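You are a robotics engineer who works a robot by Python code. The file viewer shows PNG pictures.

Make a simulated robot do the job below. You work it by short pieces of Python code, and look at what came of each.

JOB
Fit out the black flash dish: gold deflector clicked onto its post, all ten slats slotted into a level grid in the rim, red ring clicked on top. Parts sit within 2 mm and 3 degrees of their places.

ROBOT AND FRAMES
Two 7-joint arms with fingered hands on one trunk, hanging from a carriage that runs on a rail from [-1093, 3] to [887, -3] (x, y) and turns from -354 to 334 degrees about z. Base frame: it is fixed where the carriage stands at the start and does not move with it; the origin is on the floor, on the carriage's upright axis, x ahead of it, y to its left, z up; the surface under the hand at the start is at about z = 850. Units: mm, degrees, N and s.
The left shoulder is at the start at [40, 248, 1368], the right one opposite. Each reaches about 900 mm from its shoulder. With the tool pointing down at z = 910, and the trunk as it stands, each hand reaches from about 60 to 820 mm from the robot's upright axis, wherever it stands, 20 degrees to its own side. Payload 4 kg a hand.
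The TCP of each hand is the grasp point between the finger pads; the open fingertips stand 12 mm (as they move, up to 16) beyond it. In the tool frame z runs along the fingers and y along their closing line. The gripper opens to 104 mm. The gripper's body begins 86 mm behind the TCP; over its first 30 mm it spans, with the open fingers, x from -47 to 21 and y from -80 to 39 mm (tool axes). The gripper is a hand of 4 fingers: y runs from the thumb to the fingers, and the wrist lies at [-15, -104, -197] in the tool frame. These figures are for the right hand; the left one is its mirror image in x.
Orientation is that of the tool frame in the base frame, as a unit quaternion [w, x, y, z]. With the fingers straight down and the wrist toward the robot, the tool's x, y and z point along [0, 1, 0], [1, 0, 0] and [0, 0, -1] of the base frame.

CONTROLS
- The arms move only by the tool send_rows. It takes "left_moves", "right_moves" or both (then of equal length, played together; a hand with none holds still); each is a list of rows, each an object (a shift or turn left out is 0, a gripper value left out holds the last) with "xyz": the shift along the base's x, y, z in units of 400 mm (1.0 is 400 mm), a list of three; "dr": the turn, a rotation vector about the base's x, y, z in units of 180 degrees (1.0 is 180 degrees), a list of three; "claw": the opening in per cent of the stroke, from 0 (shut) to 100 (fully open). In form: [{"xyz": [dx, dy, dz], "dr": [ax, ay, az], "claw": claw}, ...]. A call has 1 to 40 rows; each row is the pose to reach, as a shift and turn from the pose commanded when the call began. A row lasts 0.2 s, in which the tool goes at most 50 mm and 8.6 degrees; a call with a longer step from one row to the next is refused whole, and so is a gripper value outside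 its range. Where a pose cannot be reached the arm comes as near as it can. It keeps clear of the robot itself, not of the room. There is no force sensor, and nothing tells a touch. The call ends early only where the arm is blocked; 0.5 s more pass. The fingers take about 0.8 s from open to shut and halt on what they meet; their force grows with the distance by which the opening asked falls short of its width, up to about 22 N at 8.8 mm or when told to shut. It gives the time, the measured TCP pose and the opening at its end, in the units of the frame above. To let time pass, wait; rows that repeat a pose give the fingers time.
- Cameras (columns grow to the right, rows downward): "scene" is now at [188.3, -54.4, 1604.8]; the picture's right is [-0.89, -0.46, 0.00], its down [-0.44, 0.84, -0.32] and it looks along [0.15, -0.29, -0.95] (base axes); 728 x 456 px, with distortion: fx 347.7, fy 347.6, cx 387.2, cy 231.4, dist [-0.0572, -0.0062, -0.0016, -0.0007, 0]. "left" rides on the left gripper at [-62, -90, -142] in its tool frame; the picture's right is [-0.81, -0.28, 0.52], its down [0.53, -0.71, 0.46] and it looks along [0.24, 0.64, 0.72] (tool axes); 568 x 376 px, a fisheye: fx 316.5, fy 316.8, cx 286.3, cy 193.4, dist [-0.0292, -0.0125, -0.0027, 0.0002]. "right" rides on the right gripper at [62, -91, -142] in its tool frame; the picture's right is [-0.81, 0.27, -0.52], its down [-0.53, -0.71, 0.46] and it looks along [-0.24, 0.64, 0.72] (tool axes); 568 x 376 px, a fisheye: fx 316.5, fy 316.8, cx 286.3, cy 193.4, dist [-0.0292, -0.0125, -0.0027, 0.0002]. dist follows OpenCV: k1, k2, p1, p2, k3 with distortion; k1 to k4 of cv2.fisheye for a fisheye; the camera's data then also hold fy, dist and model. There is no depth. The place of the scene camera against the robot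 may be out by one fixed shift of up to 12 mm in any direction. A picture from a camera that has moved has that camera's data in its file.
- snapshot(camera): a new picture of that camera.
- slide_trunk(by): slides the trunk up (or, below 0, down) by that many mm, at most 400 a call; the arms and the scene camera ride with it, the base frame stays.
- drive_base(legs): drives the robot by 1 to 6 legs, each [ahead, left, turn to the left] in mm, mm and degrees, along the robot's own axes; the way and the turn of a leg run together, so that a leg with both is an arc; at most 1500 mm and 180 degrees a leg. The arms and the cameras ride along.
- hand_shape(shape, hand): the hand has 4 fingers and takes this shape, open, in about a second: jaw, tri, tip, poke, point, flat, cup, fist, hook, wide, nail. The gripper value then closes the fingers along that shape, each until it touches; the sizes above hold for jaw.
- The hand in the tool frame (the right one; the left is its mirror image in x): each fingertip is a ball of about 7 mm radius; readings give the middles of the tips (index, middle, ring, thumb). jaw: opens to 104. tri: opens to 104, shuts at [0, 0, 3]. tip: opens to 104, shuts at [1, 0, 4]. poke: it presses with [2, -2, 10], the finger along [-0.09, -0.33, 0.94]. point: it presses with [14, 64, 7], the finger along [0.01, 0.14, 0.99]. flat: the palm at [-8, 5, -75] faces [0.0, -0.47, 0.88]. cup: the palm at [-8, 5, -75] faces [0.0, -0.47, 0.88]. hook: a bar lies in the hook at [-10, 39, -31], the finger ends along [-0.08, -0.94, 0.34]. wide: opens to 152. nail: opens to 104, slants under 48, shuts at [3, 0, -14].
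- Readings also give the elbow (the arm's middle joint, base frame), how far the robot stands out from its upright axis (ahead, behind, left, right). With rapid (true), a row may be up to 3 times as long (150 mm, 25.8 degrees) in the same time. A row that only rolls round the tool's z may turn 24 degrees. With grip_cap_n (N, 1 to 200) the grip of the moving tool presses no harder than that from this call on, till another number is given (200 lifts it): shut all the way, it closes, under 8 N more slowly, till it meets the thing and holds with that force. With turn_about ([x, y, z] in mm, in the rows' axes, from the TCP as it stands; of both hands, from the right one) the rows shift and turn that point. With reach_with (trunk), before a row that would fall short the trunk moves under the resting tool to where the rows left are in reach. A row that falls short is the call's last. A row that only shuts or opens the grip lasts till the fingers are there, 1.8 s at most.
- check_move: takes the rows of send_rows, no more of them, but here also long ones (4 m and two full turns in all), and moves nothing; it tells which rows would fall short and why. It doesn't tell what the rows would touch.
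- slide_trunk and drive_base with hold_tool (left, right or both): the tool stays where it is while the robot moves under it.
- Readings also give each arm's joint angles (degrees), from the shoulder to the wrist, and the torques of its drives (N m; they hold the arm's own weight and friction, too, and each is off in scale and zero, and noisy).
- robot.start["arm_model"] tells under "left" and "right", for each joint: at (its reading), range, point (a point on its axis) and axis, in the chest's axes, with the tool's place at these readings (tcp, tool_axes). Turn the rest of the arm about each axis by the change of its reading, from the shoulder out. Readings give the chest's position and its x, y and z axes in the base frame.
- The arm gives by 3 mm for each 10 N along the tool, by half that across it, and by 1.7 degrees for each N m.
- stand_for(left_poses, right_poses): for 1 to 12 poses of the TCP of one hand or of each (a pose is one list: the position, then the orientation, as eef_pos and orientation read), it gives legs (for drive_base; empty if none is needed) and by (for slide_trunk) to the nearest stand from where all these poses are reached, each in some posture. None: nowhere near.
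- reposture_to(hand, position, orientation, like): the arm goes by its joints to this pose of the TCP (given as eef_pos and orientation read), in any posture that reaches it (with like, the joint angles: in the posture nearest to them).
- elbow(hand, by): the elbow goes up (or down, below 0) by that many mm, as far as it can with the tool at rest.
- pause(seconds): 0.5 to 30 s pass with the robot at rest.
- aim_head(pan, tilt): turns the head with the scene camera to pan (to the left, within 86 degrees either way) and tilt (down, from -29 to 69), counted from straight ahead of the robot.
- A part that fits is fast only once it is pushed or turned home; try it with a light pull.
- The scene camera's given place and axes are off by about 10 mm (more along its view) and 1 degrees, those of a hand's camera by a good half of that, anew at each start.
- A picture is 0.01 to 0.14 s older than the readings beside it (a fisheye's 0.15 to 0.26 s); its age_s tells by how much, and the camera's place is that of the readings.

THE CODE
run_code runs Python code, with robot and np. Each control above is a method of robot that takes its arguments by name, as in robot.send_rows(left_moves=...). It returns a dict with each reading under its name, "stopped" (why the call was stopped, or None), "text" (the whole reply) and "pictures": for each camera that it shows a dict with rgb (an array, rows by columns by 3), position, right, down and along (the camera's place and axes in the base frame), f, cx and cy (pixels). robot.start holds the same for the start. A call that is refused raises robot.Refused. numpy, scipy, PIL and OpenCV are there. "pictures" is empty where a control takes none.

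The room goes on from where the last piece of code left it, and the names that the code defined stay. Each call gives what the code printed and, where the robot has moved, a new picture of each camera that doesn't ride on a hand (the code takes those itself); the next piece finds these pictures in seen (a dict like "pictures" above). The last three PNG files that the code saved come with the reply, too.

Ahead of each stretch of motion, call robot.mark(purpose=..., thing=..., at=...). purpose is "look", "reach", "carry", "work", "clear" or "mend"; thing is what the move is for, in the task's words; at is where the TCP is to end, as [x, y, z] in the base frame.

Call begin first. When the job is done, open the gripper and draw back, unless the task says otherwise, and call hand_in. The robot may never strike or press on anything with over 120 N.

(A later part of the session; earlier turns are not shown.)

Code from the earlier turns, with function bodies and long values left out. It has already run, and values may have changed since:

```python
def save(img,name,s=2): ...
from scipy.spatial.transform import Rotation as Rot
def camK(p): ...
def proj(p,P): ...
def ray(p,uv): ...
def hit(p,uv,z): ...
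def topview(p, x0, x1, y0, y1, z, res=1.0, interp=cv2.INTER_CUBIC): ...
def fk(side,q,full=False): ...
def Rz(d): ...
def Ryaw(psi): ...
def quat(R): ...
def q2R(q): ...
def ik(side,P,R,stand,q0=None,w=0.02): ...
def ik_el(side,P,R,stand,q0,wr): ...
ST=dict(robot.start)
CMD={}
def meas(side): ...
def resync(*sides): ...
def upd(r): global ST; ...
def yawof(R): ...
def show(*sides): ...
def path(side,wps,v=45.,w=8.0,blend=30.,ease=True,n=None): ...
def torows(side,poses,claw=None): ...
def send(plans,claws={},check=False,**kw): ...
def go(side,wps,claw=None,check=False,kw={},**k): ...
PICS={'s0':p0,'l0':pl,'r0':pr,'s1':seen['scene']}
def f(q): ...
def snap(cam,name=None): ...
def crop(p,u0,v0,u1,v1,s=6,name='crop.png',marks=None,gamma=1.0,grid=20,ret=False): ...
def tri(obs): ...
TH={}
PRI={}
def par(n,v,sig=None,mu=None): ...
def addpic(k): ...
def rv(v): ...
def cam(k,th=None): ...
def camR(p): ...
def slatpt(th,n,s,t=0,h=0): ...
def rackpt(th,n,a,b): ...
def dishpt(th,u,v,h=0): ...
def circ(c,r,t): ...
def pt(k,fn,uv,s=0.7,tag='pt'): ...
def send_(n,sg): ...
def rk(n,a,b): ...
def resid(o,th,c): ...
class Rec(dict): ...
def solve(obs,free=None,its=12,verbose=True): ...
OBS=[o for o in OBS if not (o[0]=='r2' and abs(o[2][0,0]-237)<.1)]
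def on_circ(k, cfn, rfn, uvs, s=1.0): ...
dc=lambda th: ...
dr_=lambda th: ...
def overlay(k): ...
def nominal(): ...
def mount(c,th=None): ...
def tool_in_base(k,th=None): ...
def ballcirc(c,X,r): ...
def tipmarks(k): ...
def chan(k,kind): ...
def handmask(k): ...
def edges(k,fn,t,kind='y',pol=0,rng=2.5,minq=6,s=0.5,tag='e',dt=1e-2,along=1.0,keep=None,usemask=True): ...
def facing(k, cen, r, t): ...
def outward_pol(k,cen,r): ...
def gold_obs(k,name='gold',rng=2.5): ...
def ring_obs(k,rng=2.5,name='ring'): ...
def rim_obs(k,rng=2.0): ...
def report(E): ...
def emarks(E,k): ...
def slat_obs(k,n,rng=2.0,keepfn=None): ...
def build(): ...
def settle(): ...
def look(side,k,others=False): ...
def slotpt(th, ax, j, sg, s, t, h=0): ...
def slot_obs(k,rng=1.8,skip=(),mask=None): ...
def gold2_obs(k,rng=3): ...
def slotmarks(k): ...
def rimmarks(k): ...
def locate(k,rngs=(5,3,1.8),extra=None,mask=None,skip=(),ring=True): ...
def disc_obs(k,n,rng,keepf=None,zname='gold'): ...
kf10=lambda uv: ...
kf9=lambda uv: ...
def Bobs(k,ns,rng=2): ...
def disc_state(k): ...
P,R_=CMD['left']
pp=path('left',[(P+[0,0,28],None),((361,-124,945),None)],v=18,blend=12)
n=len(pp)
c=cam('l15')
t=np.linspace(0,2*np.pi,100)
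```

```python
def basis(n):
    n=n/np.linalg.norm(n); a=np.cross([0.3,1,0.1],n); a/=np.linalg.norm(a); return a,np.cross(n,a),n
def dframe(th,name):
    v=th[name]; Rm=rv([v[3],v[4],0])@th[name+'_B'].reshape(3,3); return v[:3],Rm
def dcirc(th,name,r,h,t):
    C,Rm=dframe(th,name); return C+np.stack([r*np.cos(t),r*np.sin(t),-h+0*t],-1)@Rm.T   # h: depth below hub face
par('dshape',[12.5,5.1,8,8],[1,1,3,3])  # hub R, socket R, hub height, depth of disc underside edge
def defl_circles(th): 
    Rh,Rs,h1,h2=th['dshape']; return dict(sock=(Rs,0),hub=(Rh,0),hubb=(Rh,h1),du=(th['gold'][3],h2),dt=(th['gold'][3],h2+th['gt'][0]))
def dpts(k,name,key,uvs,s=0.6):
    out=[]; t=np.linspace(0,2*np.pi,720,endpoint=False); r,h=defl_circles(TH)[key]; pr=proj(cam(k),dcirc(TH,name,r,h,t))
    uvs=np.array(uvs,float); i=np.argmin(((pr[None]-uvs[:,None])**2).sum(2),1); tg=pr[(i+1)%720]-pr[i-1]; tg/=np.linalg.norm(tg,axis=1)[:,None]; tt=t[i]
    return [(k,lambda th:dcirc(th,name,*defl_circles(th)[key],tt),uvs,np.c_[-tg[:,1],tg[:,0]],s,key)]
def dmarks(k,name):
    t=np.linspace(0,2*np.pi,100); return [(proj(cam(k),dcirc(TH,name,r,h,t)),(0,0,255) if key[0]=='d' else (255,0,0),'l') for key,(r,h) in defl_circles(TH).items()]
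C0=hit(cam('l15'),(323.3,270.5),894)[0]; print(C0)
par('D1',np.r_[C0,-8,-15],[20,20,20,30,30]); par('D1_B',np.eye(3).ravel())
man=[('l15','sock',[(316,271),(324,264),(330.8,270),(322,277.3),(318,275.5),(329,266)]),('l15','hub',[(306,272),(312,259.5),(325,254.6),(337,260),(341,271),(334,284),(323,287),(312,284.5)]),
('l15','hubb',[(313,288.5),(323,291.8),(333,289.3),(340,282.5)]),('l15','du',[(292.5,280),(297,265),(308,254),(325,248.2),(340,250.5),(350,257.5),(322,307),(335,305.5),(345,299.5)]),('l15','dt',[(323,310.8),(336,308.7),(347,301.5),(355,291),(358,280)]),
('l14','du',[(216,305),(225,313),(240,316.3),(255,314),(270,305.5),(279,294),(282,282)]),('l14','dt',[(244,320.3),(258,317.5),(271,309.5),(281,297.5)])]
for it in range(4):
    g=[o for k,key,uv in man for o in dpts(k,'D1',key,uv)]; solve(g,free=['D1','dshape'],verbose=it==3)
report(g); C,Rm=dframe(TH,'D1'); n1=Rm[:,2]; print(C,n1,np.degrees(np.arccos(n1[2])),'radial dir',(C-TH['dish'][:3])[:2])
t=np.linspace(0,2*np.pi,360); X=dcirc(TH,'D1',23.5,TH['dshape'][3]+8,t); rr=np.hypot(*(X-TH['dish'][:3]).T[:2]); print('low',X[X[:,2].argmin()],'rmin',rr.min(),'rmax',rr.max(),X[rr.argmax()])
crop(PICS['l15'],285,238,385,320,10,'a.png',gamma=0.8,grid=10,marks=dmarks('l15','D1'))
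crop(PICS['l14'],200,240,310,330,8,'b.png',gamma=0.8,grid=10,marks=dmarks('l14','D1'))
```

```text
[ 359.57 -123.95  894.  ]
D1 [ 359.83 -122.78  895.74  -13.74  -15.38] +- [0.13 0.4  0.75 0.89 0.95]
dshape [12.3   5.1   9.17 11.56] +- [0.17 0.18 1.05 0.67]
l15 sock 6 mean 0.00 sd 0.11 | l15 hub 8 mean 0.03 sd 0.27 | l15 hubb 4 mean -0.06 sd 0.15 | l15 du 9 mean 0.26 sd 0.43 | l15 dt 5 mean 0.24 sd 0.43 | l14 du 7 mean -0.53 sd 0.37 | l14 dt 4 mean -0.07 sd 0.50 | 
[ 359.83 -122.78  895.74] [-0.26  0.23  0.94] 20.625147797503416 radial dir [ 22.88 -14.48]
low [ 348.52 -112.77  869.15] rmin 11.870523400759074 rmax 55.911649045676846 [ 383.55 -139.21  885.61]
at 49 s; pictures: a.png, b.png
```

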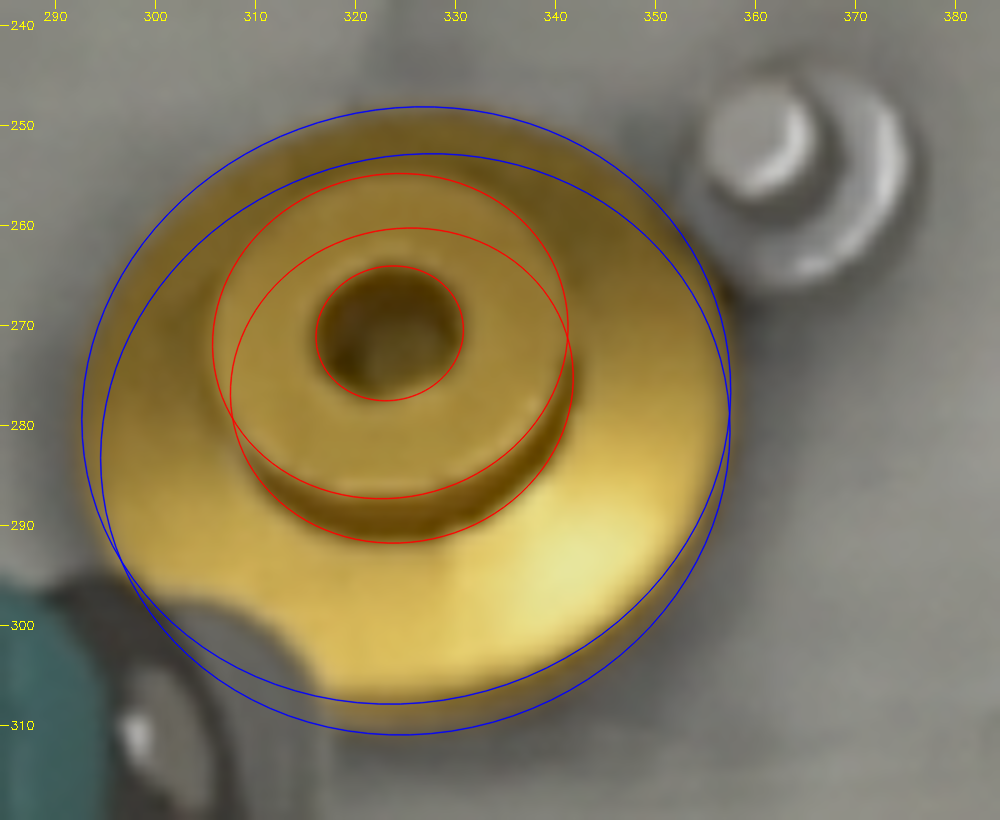

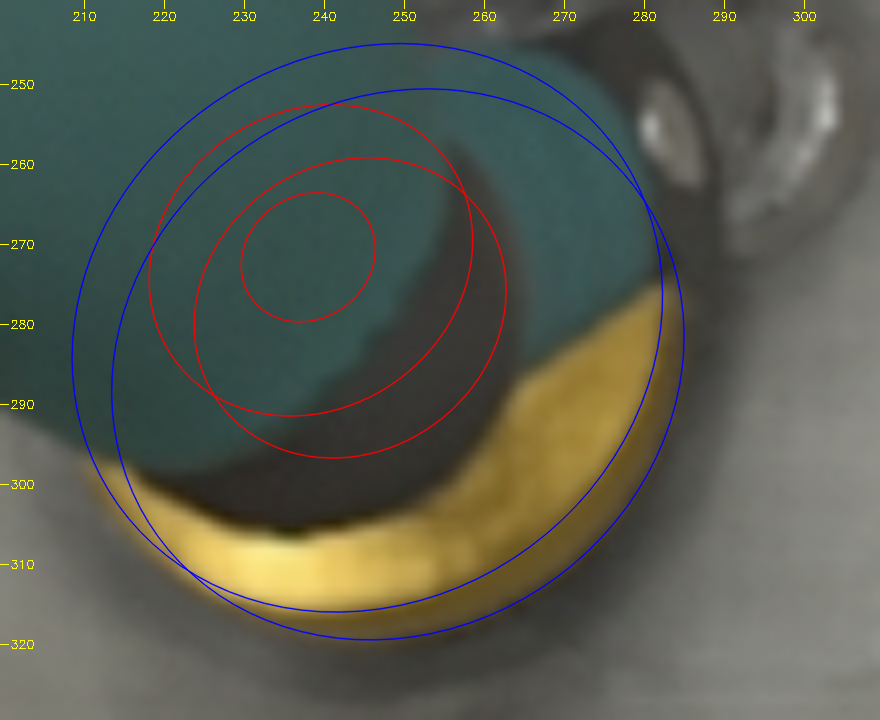

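```python
import time
t0=time.time()
OBS=[o for o in OBS if o[5]!='rough']
PRI['dish']=(np.array([337,-108.3,929.7,0]),np.array([1e3,1e3,0.15,10]))
for k in ('l12','l13','l14'): PRI['d_'+k]=(np.zeros(6),np.array([1.2,1.2,1.2,.25,.25,.25]))
for n in ('gold4','gold5'): PRI[n]=(TH[n].copy(),np.array([20,20,20,1.]))
def dish_all(k,rng=1.8): return rim_obs(k,rng)+slot_obs(k,rng)
def build2():
    E=[]
    for k in ('l2','l3','r0','r1'): E+=gold_obs(k,rng=2)
    E+=disc_obs('l10','gold5',2,kf10)+disc_obs('l9','gold4',2,kf9)+disc_obs('l7','gold2',2)+disc_obs('l6','gold2',2)
    for k in ('l2','r2','l7','l9','l11','l15'): E+=ring_obs(k,2)
    for k in ('l2','l3','r1','r2','l6','l7','l9','l10','l11','l12','l14','l15'): E+=dish_all(k)
    for k in ('l3','l6','r0'): E+=Bobs(k,('A1','A2','A3','A4','A5'))
    E+=Bobs('l2',('A1','A2'))+Bobs('r2',('B1','B2'))+Bobs('l11',('B1','B2','B3','B4','B5'))
    return E
locate('l14')
for it in range(2):
    E=build2(); solve(OBS+E,verbose=(it==1),its=6)
print(time.time()-t0)
for k in ('l6','l7','l9','l10','l11','l12','l14','l15'):
    T,A=tool_in_base(k); print(k,'vision-cmd',T-PICS[k]['cmd'][0],'reading-cmd',PICS[k]['tcp'][0]-PICS[k]['cmd'][0],'rot',np.degrees(Rot.from_matrix(A@PICS[k]['cmd'][1].T).as_rotvec()))
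```

```text
A1 [ 550.42 -175.42   -0.31   95.8 ] +- [0.73 0.65 0.14 0.6 ]
A2 [ 550.66 -137.62   -0.37  134.88] +- [0.72 0.64 0.13 0.66]
A3 [551.55 -99.69  -0.35  94.93] +- [0.74 0.64 0.16 0.73]
A4 [551.72 -61.81  -0.32 133.37] +- [0.76 0.66 0.16 1.06]
A5 [551.85 -23.95  -0.33 132.9 ] +- [0.77 0.69 0.23 1.08]
B1 [ 121.07 -172.91   -0.2   146.94] +- [1.82 0.74 0.16 3.3 ]
B2 [ 121.6  -134.78   -0.39  135.05] +- [1.74 0.72 0.17 3.13]
B3 [122.58 -96.91  -0.41  95.71] +- [5.06 0.71 0.21 9.02]
B4 [123.46 -58.85  -0.43 145.27] +- [5.09 0.7  0.17 9.03]
B5 [122.   -20.87  -0.44  96.  ] +- [10.    0.72  0.19 10.  ]
d_l0 [-0.36 -0.48  0.2  -0.05  0.03 -0.02] +- [0.89 0.89 0.97 0.11 0.11 0.12]
d_l10 [ 0.29 -0.53  0.34  0.1   0.18 -0.06] +- [0.37 0.37 0.37 0.07 0.09 0.06]
d_l11 [-0.84  0.64  0.66  0.01 -0.14  0.03] +- [0.4  0.4  0.36 0.06 0.06 0.05]
d_l12 [-0.71  1.25 -0.15 -0.13 -0.33  0.01] +- [0.41 0.41 0.37 0.08 0.06 0.06]
d_l14 [ 0.09  0.2   1.78 -0.3  -0.12 -0.08] +- [0.41 0.4  0.37 0.08 0.06 0.06]
d_l15 [ 0.72  0.63 -0.51 -0.04 -0.07  0.  ] +- [0.4  0.38 0.37 0.06 0.07 0.05]
d_l2 [ 1.49  0.19 -0.71 -0.02  0.04 -0.05] +- [0.56 0.56 0.47 0.07 0.07 0.05]
d_l3 [-0.3   2.57  2.01 -0.18 -0.02  1.12] +- [0.7  0.69 0.49 0.08 0.08 0.06]
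d_l6 [-0.87  0.87 -0.74 -0.02  0.    0.04] +- [0.67 0.65 0.44 0.08 0.07 0.06]
d_l7 [ 0.44 -0.95 -0.53  0.06  0.1  -0.02] +- [0.36 0.36 0.36 0.05 0.06 0.05]
d_l9 [ 0.17 -0.74 -0.25 -0.02  0.03  0.07] +- [0.37 0.36 0.36 0.06 0.07 0.05]
d_r0 [-0.   -0.2   0.42 -0.01 -0.   -0.05] +- [0.84 0.81 0.83 0.1  0.1  0.09]
d_r1 [-0.43 -0.05 -0.42  0.02 -0.02  0.06] +- [0.88 0.86 0.78 0.1  0.1  0.09]
d_r2 [-0.25 -0.66 -0.27  0.02 -0.01  0.01] +- [0.84 0.84 0.71 0.1  0.1  0.09]
dg [79.1  67.7  26.98 73.  ] +- [   0.17    0.15    0.06 1000.  ]
dish [ 337.02 -108.34  929.71   -0.39] +- [0.51 0.51 0.15 0.12]
gold [ 509.61 -238.05  867.54   23.48] +- [0.69 0.66 0.3  0.11]
gold2 [ 430.79 -186.68  870.6    23.6 ] +- [ 0.59  0.57 50.   50.  ]
gold4 [ 433.42 -183.93  871.2    23.55] +- [ 0.59  0.59 20.    1.  ]
gold5 [ 433.47 -183.6   871.     23.5 ] +- [ 0.6   0.59 20.    1.  ]
gt [7.82] +- [0.32]
m_left [ 0.31  1.37  2.94 -0.34  0.82  0.41] +- [0.54 0.52 0.54 0.08 0.07 0.1 ]
m_right [ 1.72  0.38  6.93  0.43 -0.23 -0.27] +- [0.84 0.89 0.86 0.12 0.12 0.13]
pin [879.53   5.   878.    10.  ] +- [   1.4 1000.  1000.  1000. ]
rackA [550.97 -99.21 862.21  -0.36  78.78 189.03] +- [0.73 0.73 1.15 0.25 0.7  0.99]
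rackB [121.35 -97.22 861.28   0.27  79.63 187.79] +- [1.66 1.21 1.48 0.62 1.49 2.09]
ring [ 213.25 -372.27  864.03   85.18   67.33] +- [0.89 1.01 0.37 0.28 0.23]
rt [13.54] +- [0.31]
slot [ 3.57 73.88 67.87 48.3 ] +- [0.02 0.17 0.15 0.11]
sz [880.67   3.31] +- [0.28 0.04]
36.027955532073975
l6 vision-cmd [ 1.26 -0.21 -0.2 ] reading-cmd [ 0.4  0.3 -0.3] rot [-0.25 -0.15  0.24]
l7 vision-cmd [ 0.1  -0.88 -0.48] reading-cmd [ 1.3 -0.3 -0.8] rot [-0.17  0.08  0.  ]
l9 vision-cmd [ 0.49 -0.55 -0.17] reading-cmd [ 1.2 -0.4 -0.2] rot [-0.13  0.15 -0.03]
l10 vision-cmd [ 0.63 -0.28 -0.58] reading-cmd [ 1.9 -0.7  0.8] rot [-0.03  0.17 -0.1 ]
l11 vision-cmd [0.84 0.27 0.35] reading-cmd [ 0.2  1.4 -0.2] rot [-0.27 -0.14 -0.  ]
l12 vision-cmd [0.52 0.39 1.12] reading-cmd [-0.85  0.35  0.  ] rot [-0.37 -0.15  0.04]
l14 vision-cmd [ 1.82  1.45 -0.06] reading-cmd [ 1.25  1.05 -0.3 ] rot [-0.17 -0.28 -0.02]
l15 vision-cmd [ 1.32 -0.56 -0.18] reading-cmd [ 0.5 -0.2  1. ] rot [-0.29 -0.07 -0.05]
at 49 s; pictures: none, as the robot has not moved
```

```python
for it in range(3):
    g=[o for k,key,uv in man for o in dpts(k,'D1',key,uv)]; solve(g,free=['D1','dshape'],verbose=it==2)
STAND=(334,-90.7,1549.5)
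def Rtool(z,y):
    z=np.array(z,float); z/=np.linalg.norm(z); y=np.array(y,float); y=y-z*(y@z); y/=np.linalg.norm(y); return np.c_[np.cross(y,z),y,z]
def ang(A,B): return np.degrees(Rot.from_matrix(A@B.T).magnitude())
res=[]
for H in [(337,-200,1050),(337,-260,1050),(337,-260,1150),(337,-330,1100)]:
    for side,zx,Rref in (('left',-1,Ryaw(-130)),('right',1,Ryaw(-60))):
        for phi in (0,20,45,70,90,110,135):
            R_=Rtool((zx,0,0),(0,-np.cos(np.radians(phi)),-np.sin(np.radians(phi))))
            best=min((ik(side,H,R_,STAND,q0=np.array(q0,float)) for q0 in ([10,30,-30,80,0,-30,0],[10,50,-60,100,60,40,-60],[-20,20,-20,100,-60,-40,60])),key=lambda r:r[1]*10-r[3])
            if side=='left': print(H,phi,best[0].round(),round(best[1],1),best[2].round(),round(best[3]),'turn',round(ang(R_,Rref)))
```

```text
D1 [ 359.95 -122.52  892.22  -13.8   -15.2 ] +- [0.13 0.4  0.76 0.89 0.95]
dshape [12.27  5.08  9.21 11.74] +- [0.17 0.18 1.06 0.68]
(337, -200, 1050) 0 [ -7.  41. -73.  91.  36.  44.  67.] 0.0 [ 772.  -23. 1285.] 53 turn 97
(337, -200, 1050) 20 [ -6.  46. -74. 100.  50.  30.  71.] 0.0 [ 793.  -27. 1302.] 44 turn 104
(337, -200, 1050) 45 [ -8.  49. -69. 109.  74.  10.  69.] 0.0 [ 808.  -23. 1316.] 35 turn 117
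(337, -200, 1050) 70 [-17.  46. -53. 113.  60. -17. 100.] 0.0 [ 800.    7. 1313.] 31 turn 132
(337, -200, 1050) 90 [-12.  46. -52. 114.  69. -31. 111.] 0.0 [ 800.  -13. 1309.] 30 turn 145
(337, -200, 1050) 110 [  9.  51. -71. 110. -91.  34. -59.] 0.0 [ 813.  -90. 1325.] 34 turn 159
(337, -200, 1050) 135 [ 12.  46. -70. 102. -73.  50. -52.] 0.0 [ 796. -107. 1312.] 42 turn 176
(337, -260, 1050) 0 [ -2.  39. -70.  88.  34.  41.  74.] 0.0 [ 764.  -46. 1279.] 56 turn 97
(337, -260, 1050) 20 [ -1.  44. -72.  97.  48.  26.  79.] 0.0 [ 786.  -53. 1296.] 47 turn 104
(337, -260, 1050) 45 [ -1.  47. -68. 106.  70.   6.  78.] 0.0 [ 801.  -53. 1309.] 38 turn 117
(337, -260, 1050) 70 [ -9.  44. -52. 109.  68. -22.  97.] 0.0 [ 790.  -24. 1300.] 35 turn 132
(337, -260, 1050) 90 [ -7.  42. -48. 108.  74. -39. 108.] 0.0 [ 781.  -33. 1291.] 36 turn 145
(337, -260, 1050) 110 [ 14.  47. -69. 104. -85.  39. -61.] 0.0 [ 799. -116. 1318.] 40 turn 159
(337, -260, 1050) 135 [ 19.  43. -70.  95. -68.  55. -53.] 0.0 [ 780. -140. 1309.] 49 turn 176
(337, -260, 1150) 0 [ -3.  50. -69. 111.  49.  32.  60.] 0.0 [ 814.  -46. 1320.] 33 turn 97
(337, -260, 1150) 20 [ -5.  53. -65. 119.  72.  18.  55.] 0.0 [ 825.  -40. 1333.] 25 turn 104
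(337, -260, 1150) 45 [-23.  46. -40. 126.  45. -14.  96.] 0.0 [ 802.   28. 1320.] 18 turn 117
(337, -260, 1150) 70 [-20.  45. -37. 128.  55. -36. 111.] 0.0 [ 798.   13. 1313.] 16 turn 132
(337, -260, 1150) 90 [-15.  42. -35. 126.  65. -51. 122.] 0.0 [ 787.   -3. 1300.] 18 turn 145
(337, -260, 1150) 110 [ 19.  56. -68. 122. -90.  41. -44.] 0.0 [ 832. -124. 1357.] 22 turn 159
(337, -260, 1150) 135 [ 23.  52. -69. 113. -70.  54. -39.] 0.0 [ 817. -145. 1348.] 31 turn 176
(337, -330, 1100) 0 [  5.  42. -68.  95.  38.  32.  77.] 0.0 [ 779.  -78. 1292.] 49 turn 97
(337, -330, 1100) 20 [  6.  46. -69. 103.  54.  18.  79.] 0.0 [ 797.  -83. 1308.] 41 turn 104
(337, -330, 1100) 45 [ -5.  44. -51. 110.  68. -10.  81.] 0.0 [ 791.  -45. 1299.] 34 turn 117
(337, -330, 1100) 70 [ -7.  39. -40. 112.  67. -36. 100.] 0.0 [ 770.  -34. 1284.] 32 turn 132
(337, -330, 1100) 90 [ -3.  37. -39. 109.  74. -51. 113.] 0.0 [ 762.  -55. 1278.] 35 turn 145
(337, -330, 1100) 110 [ 24.  47. -68. 104. -80.  46. -56.] 0.0 [ 797. -155. 1332.] 40 turn 159
(337, -330, 1100) 135 [ 30.  42. -72.  94. -63.  59. -49.] 0.0 [ 778. -183. 1330.] 50 turn 176
at 49 s; pictures: none, as the robot has not moved
```

```python
OFF={'left':np.array([.8,-.1,-.2]),'right':np.zeros(3)}
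C,Rm=dframe(TH,'D1'); n1=Rm[:,2]; Rg=Rtool(-n1,(np.cos(np.radians(-128)),np.sin(np.radians(-128)),0))
robot.mark(purpose='mend',thing='gold deflector',at=[float(x) for x in C])
print(go('left',[(C+n1*30-OFF['left'],Rg),(C+n1*15-OFF['left'],Rg)],check=True))
go('left',[(C+n1*30-OFF['left'],Rg),(C+n1*15-OFF['left'],Rg)],claw=31,v=15,w=7,blend=8); settle(); show('left'); print(ST['left_fingertips'])
look('left','l16'); PRI['d_l16']=(np.zeros(6),np.array([1,1,1,.2,.2,.2])); locate('l16')
print(tool_in_base('l16')[0]-CMD['left'][0])
crop(PICS['l16'],230,190,370,320,9,'a.png',gamma=0.8,grid=10,marks=dmarks('l16','D1')+tipmarks('l16'))
```

```text
every row is in reach
left fingertips at the last pose, as now bent (base frame): [[327.0, -144.0, 900.0], [340.0, -154.0, 907.0], [364.0, -115.0, 967.0], [380.0, -90.0, 903.0]]
left meas [ 355.8 -118.5  906.2] cmd [ 355.26 -118.88  906.47] yaw -128.45 zaxis(deg) [ 14.89 -13.51] w 30.6 q [-48.8, 3.3, -34.9, 95.6, -81.5, -26.1, 42.3] el [583.0, 182.5, 1317.4]
t 51.3 base [334.3, 0.5, -90.7] chest z 1550.3 out [276.0, 287.0, 319.0, 414.0]
[[-9.3, 23.2, 3.5], [9.4, 22.7, 4.4], [24.7, -7.1, -54.3], [-0.1, -24.2, 3.0]]
[0.76 0.74 0.03]
at 51 s; pictures: scene, a.png
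```

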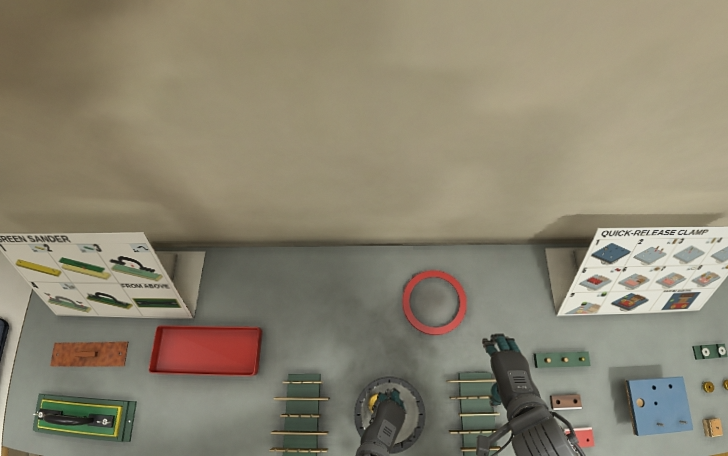

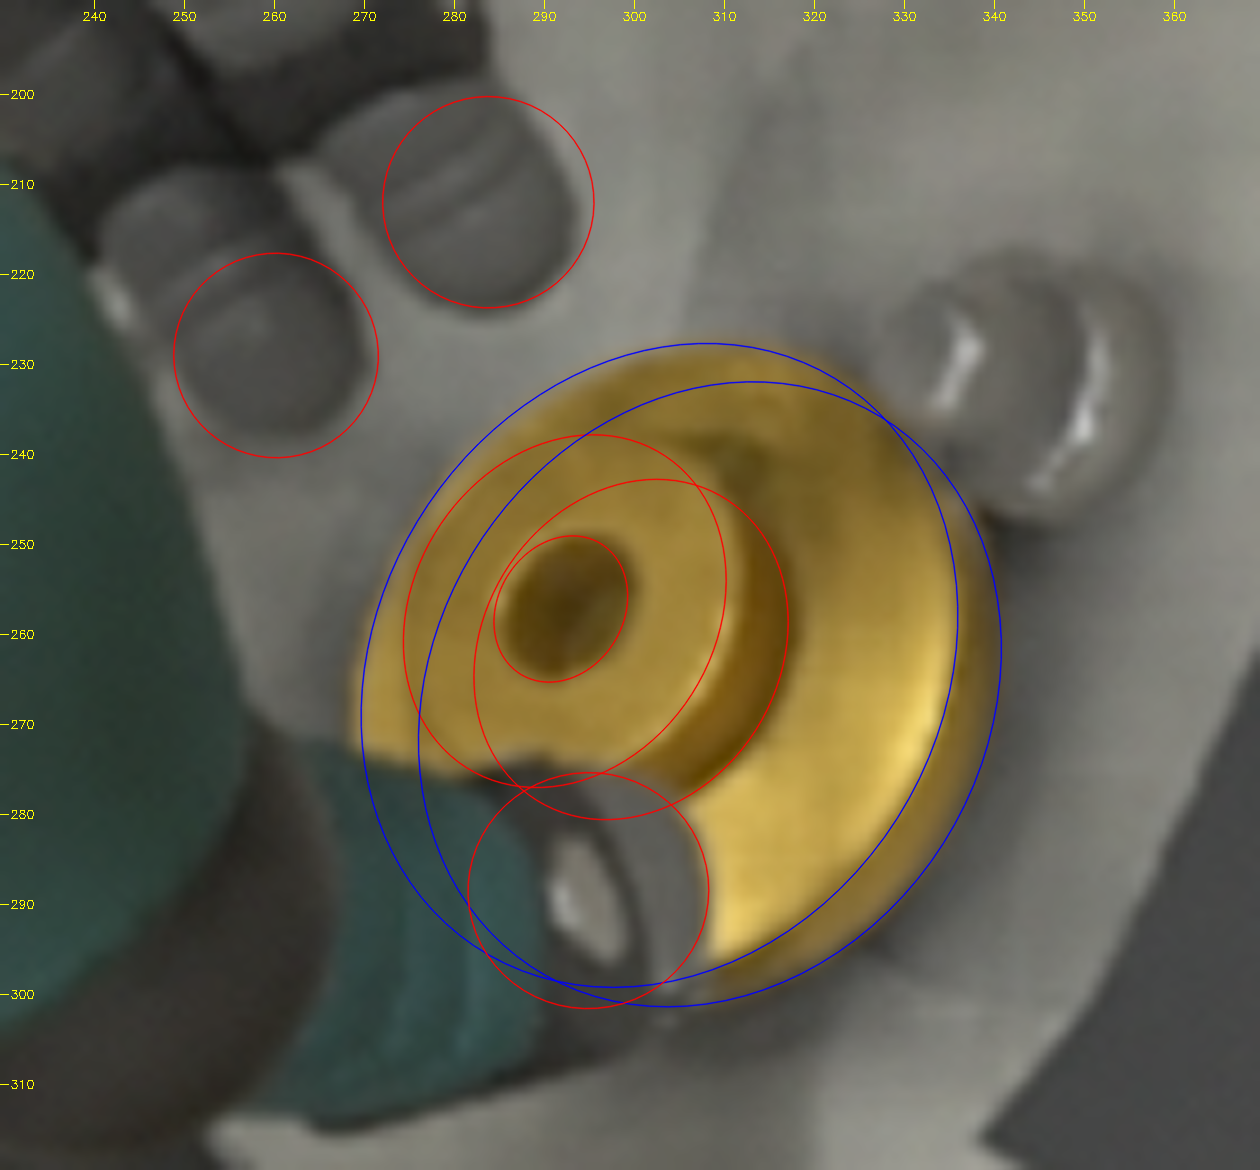

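```python
man+=[('l16','sock',[(285.3,258),(292,249.2),(300.2,254),(297,262.5),(290.5,265)]),('l16','hub',[(311.7,256),(309.5,266),(304,273),(309,245.5)]),('l16','hubb',[(318.3,259),(315.5,270),(309,277),(316,249)]),
('l16','du',[(268.8,268),(272,255),(282,239.5),(296,229.7),(310,227.2),(322,230.5),(336.3,260),(333.5,275),(326,286.5),(315,294.8)]),('l16','dt',[(341,262),(337.5,278),(329,291),(318,298.5)])]
for it in range(3):
    g=[o for k,key,uv in man for o in dpts(k,'D1',key,uv)]; solve(g,free=['D1','dshape'],verbose=it==2)
C,Rm=dframe(TH,'D1'); n1=Rm[:,2]; T,A=tool_in_base('l16'); print('hub in tool',A.T@(C-T),'axis in tool',np.degrees(A.T@n1)[:2])
OFF['left']=T-CMD['left'][0]
dep=(TH['dshape'][2]+TH['dshape'][3])/2-10.5+1.0
tgt=C-n1*dep-OFF['left']; print(tgt,dep)
go('left',[(tgt,None)],v=5); show('left')
P,R_=CMD['left']
send({'left':[(P,R_)]},{'left':0},grip_cap_n=10); settle(); show('left'); print(ST['left_fingertips'])
look('left','l17'); PRI['d_l17']=(np.zeros(6),np.array([1,1,1,.2,.2,.2])); locate('l17')
print(tool_in_base('l17')[0]-CMD['left'][0])
crop(PICS['l17'],220,180,360,310,9,'a.png',gamma=0.8,grid=10,marks=dmarks('l17','D1')+tipmarks('l17'))
```

```text
D1 [ 359.93 -122.71  891.28  -15.39  -15.19] +- [0.11 0.24 0.34 0.63 0.63]
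dshape [12.39  5.07  9.56 11.72] +- [0.13 0.13 0.56 0.43]
hub in tool [ 0.2   0.75 16.34] axis in tool [-0.97 -1.15]
[ 359.47 -123.76  890.19] 1.1427560143587687
left meas [ 358.9 -123.1  892.8] cmd [ 359.47 -123.76  890.19] yaw -128.58 zaxis(deg) [ 14.73 -13.59] w 31.0 q [-42.0, 9.2, -41.7, 92.8, -77.4, -32.5, 47.2] el [618.5, 153.3, 1292.2]
t 52.6 base [334.3, 0.6, -90.7] chest z 1549.4 out [276.0, 287.0, 353.0, 414.0]
left meas [ 357.9 -123.3  892.6] cmd [ 359.47 -123.76  890.19] yaw -128.44 zaxis(deg) [ 14.99 -13.54] w 23.8 q [-41.9, 9.0, -41.8, 92.7, -77.5, -32.7, 47.0] el [615.9, 154.5, 1294.1]
t 53.8 base [334.3, 0.5, -90.7] chest z 1549.4 out [276.0, 287.0, 351.0, 415.0]
[[-9.1, 17.7, 5.7], [9.1, 22.1, 3.9], [24.9, -6.7, -57.4], [0.8, -24.6, 4.4]]
[-2.01 -1.32  2.1 ]
at 54 s; pictures: scene, a.png
```

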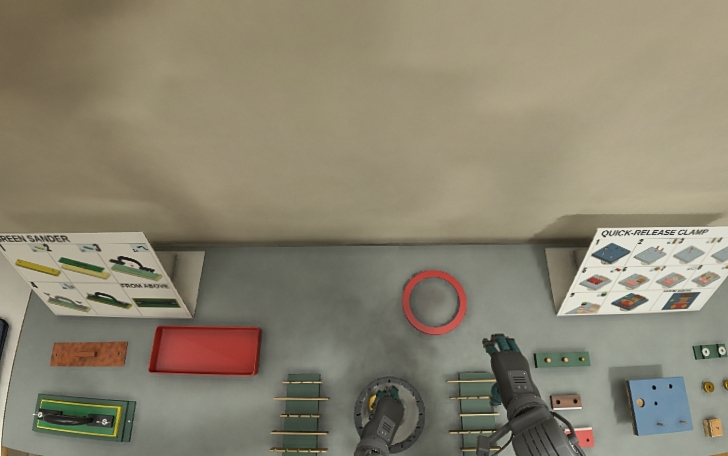

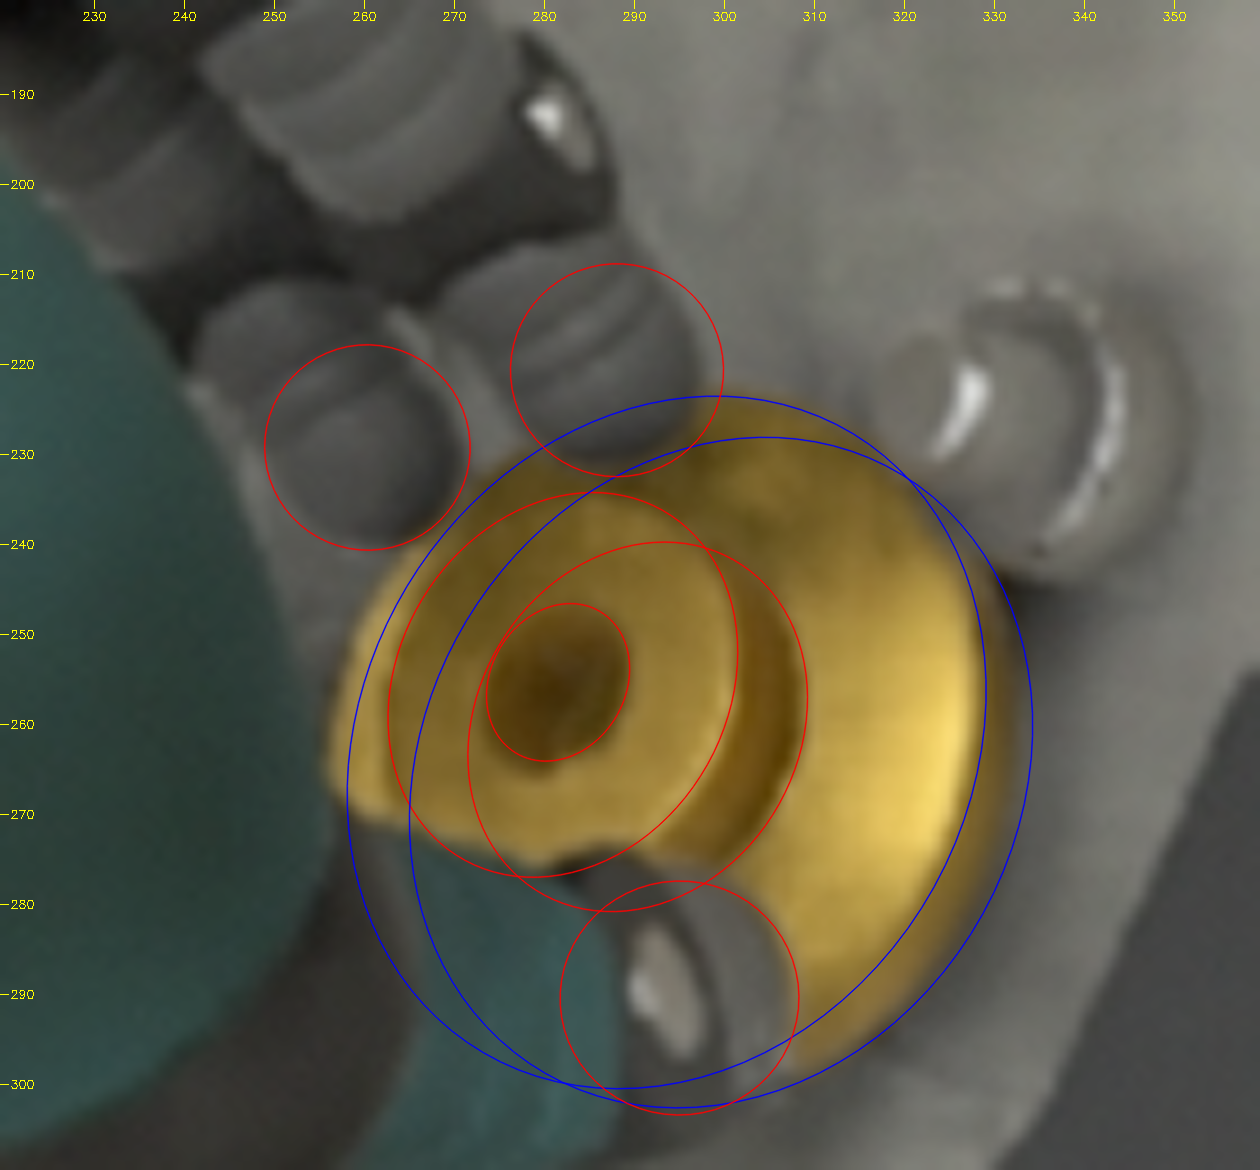

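```python
P,R_=CMD['left']
send({'left':[(P+n1*2.2,R_),(P+n1*2.2,R_),(P+n1*2.2,R_)]},{'left':0}); settle(); show('left'); print(ST['left_fingertips'])
look('left','l18'); PRI['d_l18']=(np.zeros(6),np.array([1,1,1,.2,.2,.2])); locate('l18')
print(tool_in_base('l18')[0]-CMD['left'][0])
crop(PICS['l18'],220,180,360,310,9,'a.png',gamma=0.8,grid=10,marks=dmarks('l18','D1')+tipmarks('l18'))
```

```text
left meas [ 359.4 -123.3  893.2] cmd [ 358.9  -123.18  892.23] yaw -128.44 zaxis(deg) [ 14.99 -13.54] w 23.8 q [-40.7, 10.4, -43.6, 92.7, -76.4, -34.4, 47.8] el [621.0, 148.3, 1289.2]
t 55.0 base [334.3, 0.5, -90.7] chest z 1550.0 out [276.0, 287.0, 360.0, 415.0]
[[-9.1, 17.7, 5.7], [9.1, 22.1, 3.9], [25.0, -5.8, -64.8], [0.8, -24.6, 4.4]]
[-0.96 -1.61  0.11]
at 55 s; pictures: scene, a.png
```

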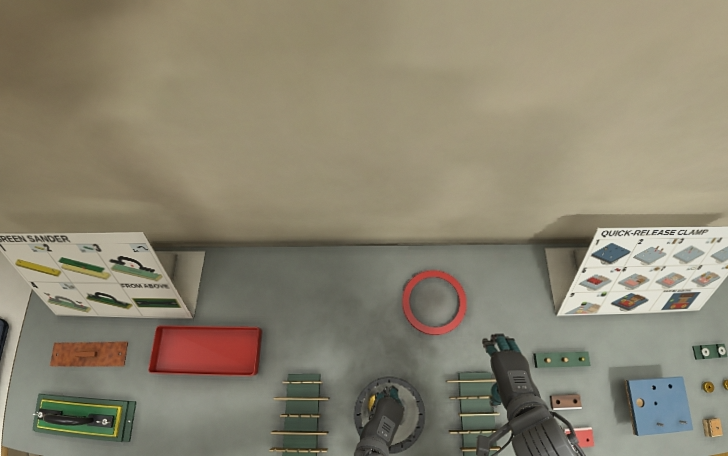

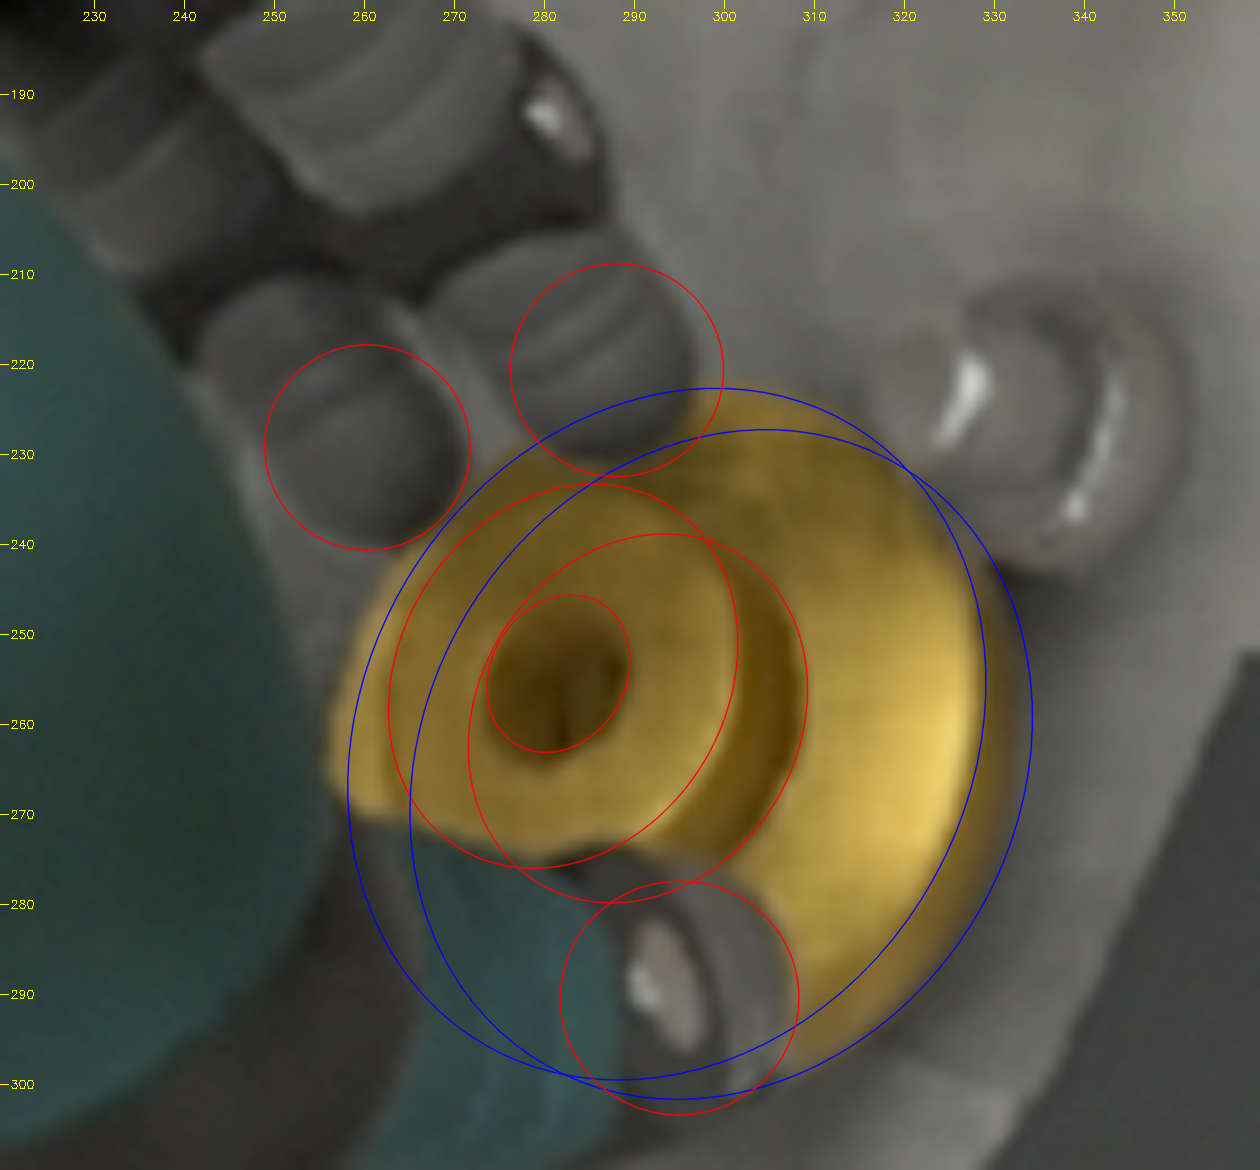

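```python
P,R_=CMD['left']
send({'left':[(P+n1*1.5,R_),(P+n1*1.5,R_),(P+n1*1.5,R_)]},{'left':0},grip_cap_n=15); settle(); show('left'); print(ST['left_fingertips'])
look('left','l19'); PRI['d_l19']=(np.zeros(6),np.array([1,1,1,.2,.2,.2])); locate('l19')
T,A=tool_in_base('l19'); print(T-CMD['left'][0],'hub in tool',A.T@(C-T))
crop(PICS['l19'],220,180,360,310,9,'a.png',gamma=0.8,grid=10,marks=dmarks('l19','D1')+tipmarks('l19'))
```

```text
left meas [ 358.7 -123.7  893.1] cmd [ 358.51 -122.79  893.63] yaw -128.44 zaxis(deg) [ 15.09 -13.57] w 22.1 q [-39.8, 11.4, -45.0, 92.9, -75.4, -35.7, 48.1] el [626.6, 144.7, 1289.8]
t 56.2 base [334.3, 0.5, -90.7] chest z 1550.2 out [276.0, 287.0, 366.0, 414.0]
[[-9.1, 17.7, 5.7], [8.6, 22.0, 5.8], [25.1, -3.8, -64.8], [0.5, -24.3, 4.2]]
[ 0.77 -0.72 -0.21] hub in tool [-0.74 -1.07  1.98]
at 56 s; pictures: scene, a.png
```

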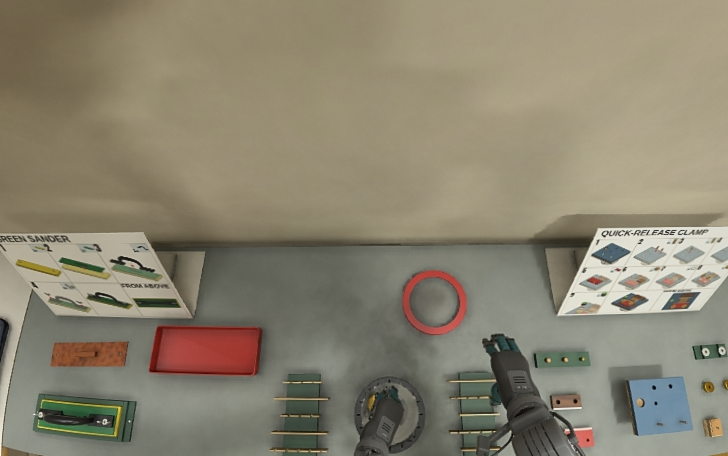

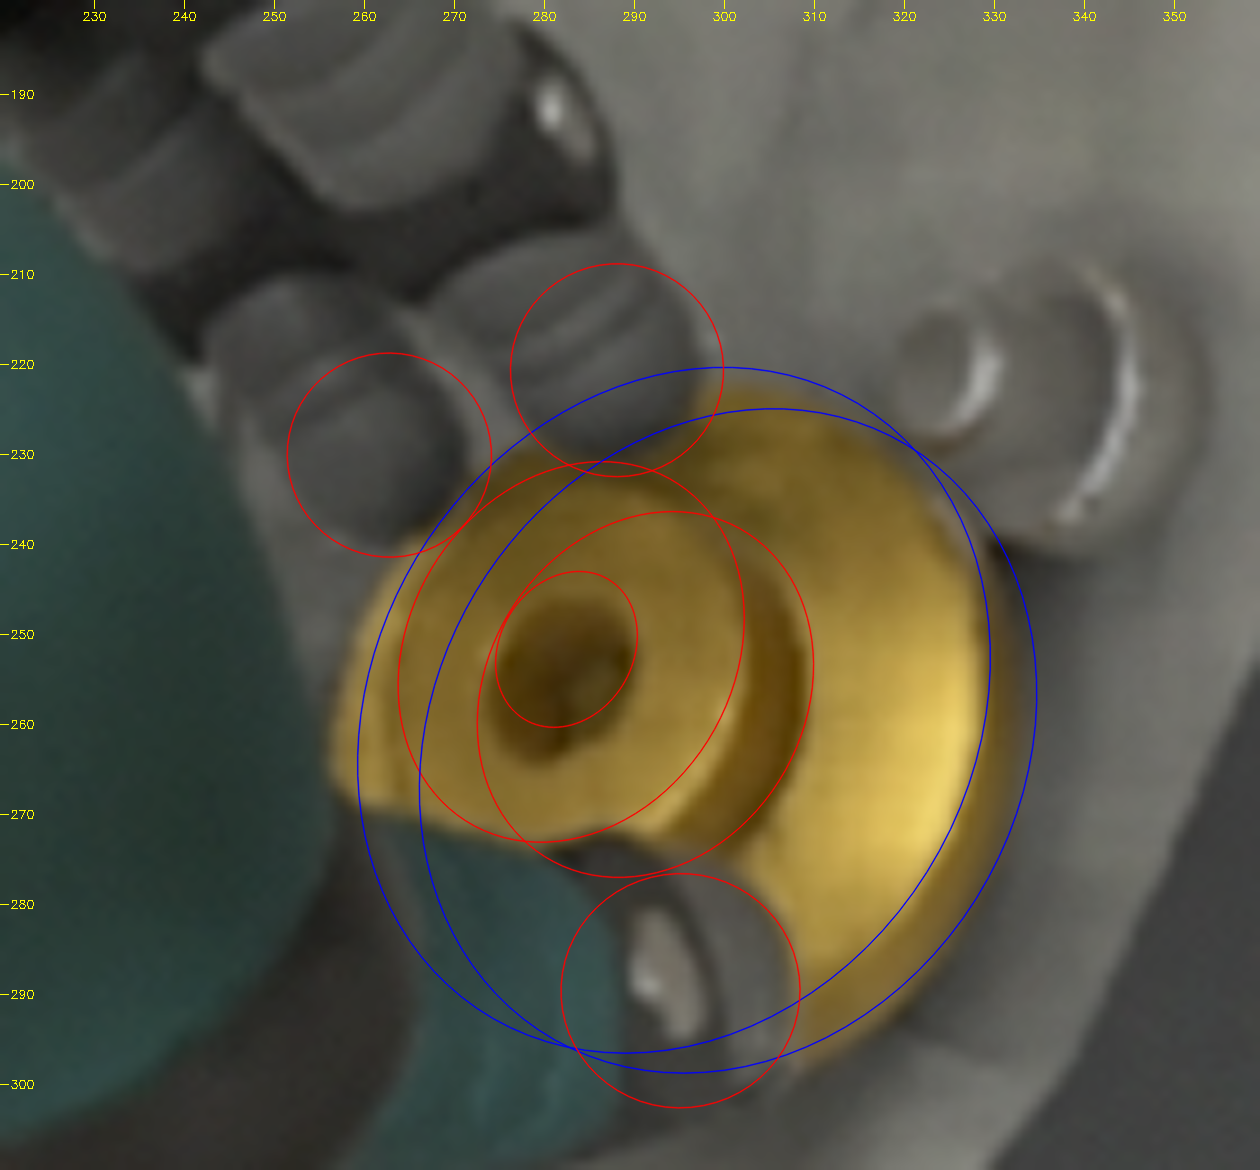

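```python
P,R_=CMD['left']
send({'left':[(P,R_)]},{'left':32}); print(ST['left_fingertips'],ST['left_grip_width'])
send({'left':[(P,R_)]},{'left':0},grip_cap_n=12); settle(); show('left'); print(ST['left_fingertips'])
look('left','l20'); PRI['d_l20']=(np.zeros(6),np.array([1,1,1,.2,.2,.2])); locate('l20')
T,A=tool_in_base('l20'); print(T-CMD['left'][0],'hub in tool',A.T@(C-T))
crop(PICS['l20'],220,180,360,310,9,'a.png',gamma=0.8,grid=10,marks=dmarks('l20','D1')+tipmarks('l20'))
crop(PICS['l20'],220,180,360,310,9,'b.png',gamma=0.6,grid=10)
```

```text
[[-8.1, 23.4, 3.2], [9.5, 23.6, 3.8], [25.4, -6.9, -54.5], [0.9, -25.4, 3.3]] 35.7
left meas [ 358.7 -123.5  895.1] cmd [ 358.51 -122.79  893.63] yaw -128.46 zaxis(deg) [ 15.05 -13.68] w 17.8 q [-39.9, 11.4, -45.0, 93.0, -75.4, -35.8, 48.0] el [627.2, 144.6, 1289.4]
t 58.5 base [334.3, 0.5, -90.7] chest z 1550.2 out [276.0, 287.0, 366.0, 414.0]
[[-9.1, 13.8, 3.8], [9.6, 13.9, 4.0], [25.4, -6.9, -54.5], [-0.3, -21.6, 2.7]]
[-0.52 -2.1   0.85] hub in tool [-0.96 -2.98  2.98]
at 59 s; pictures: scene, a.png, b.png
```

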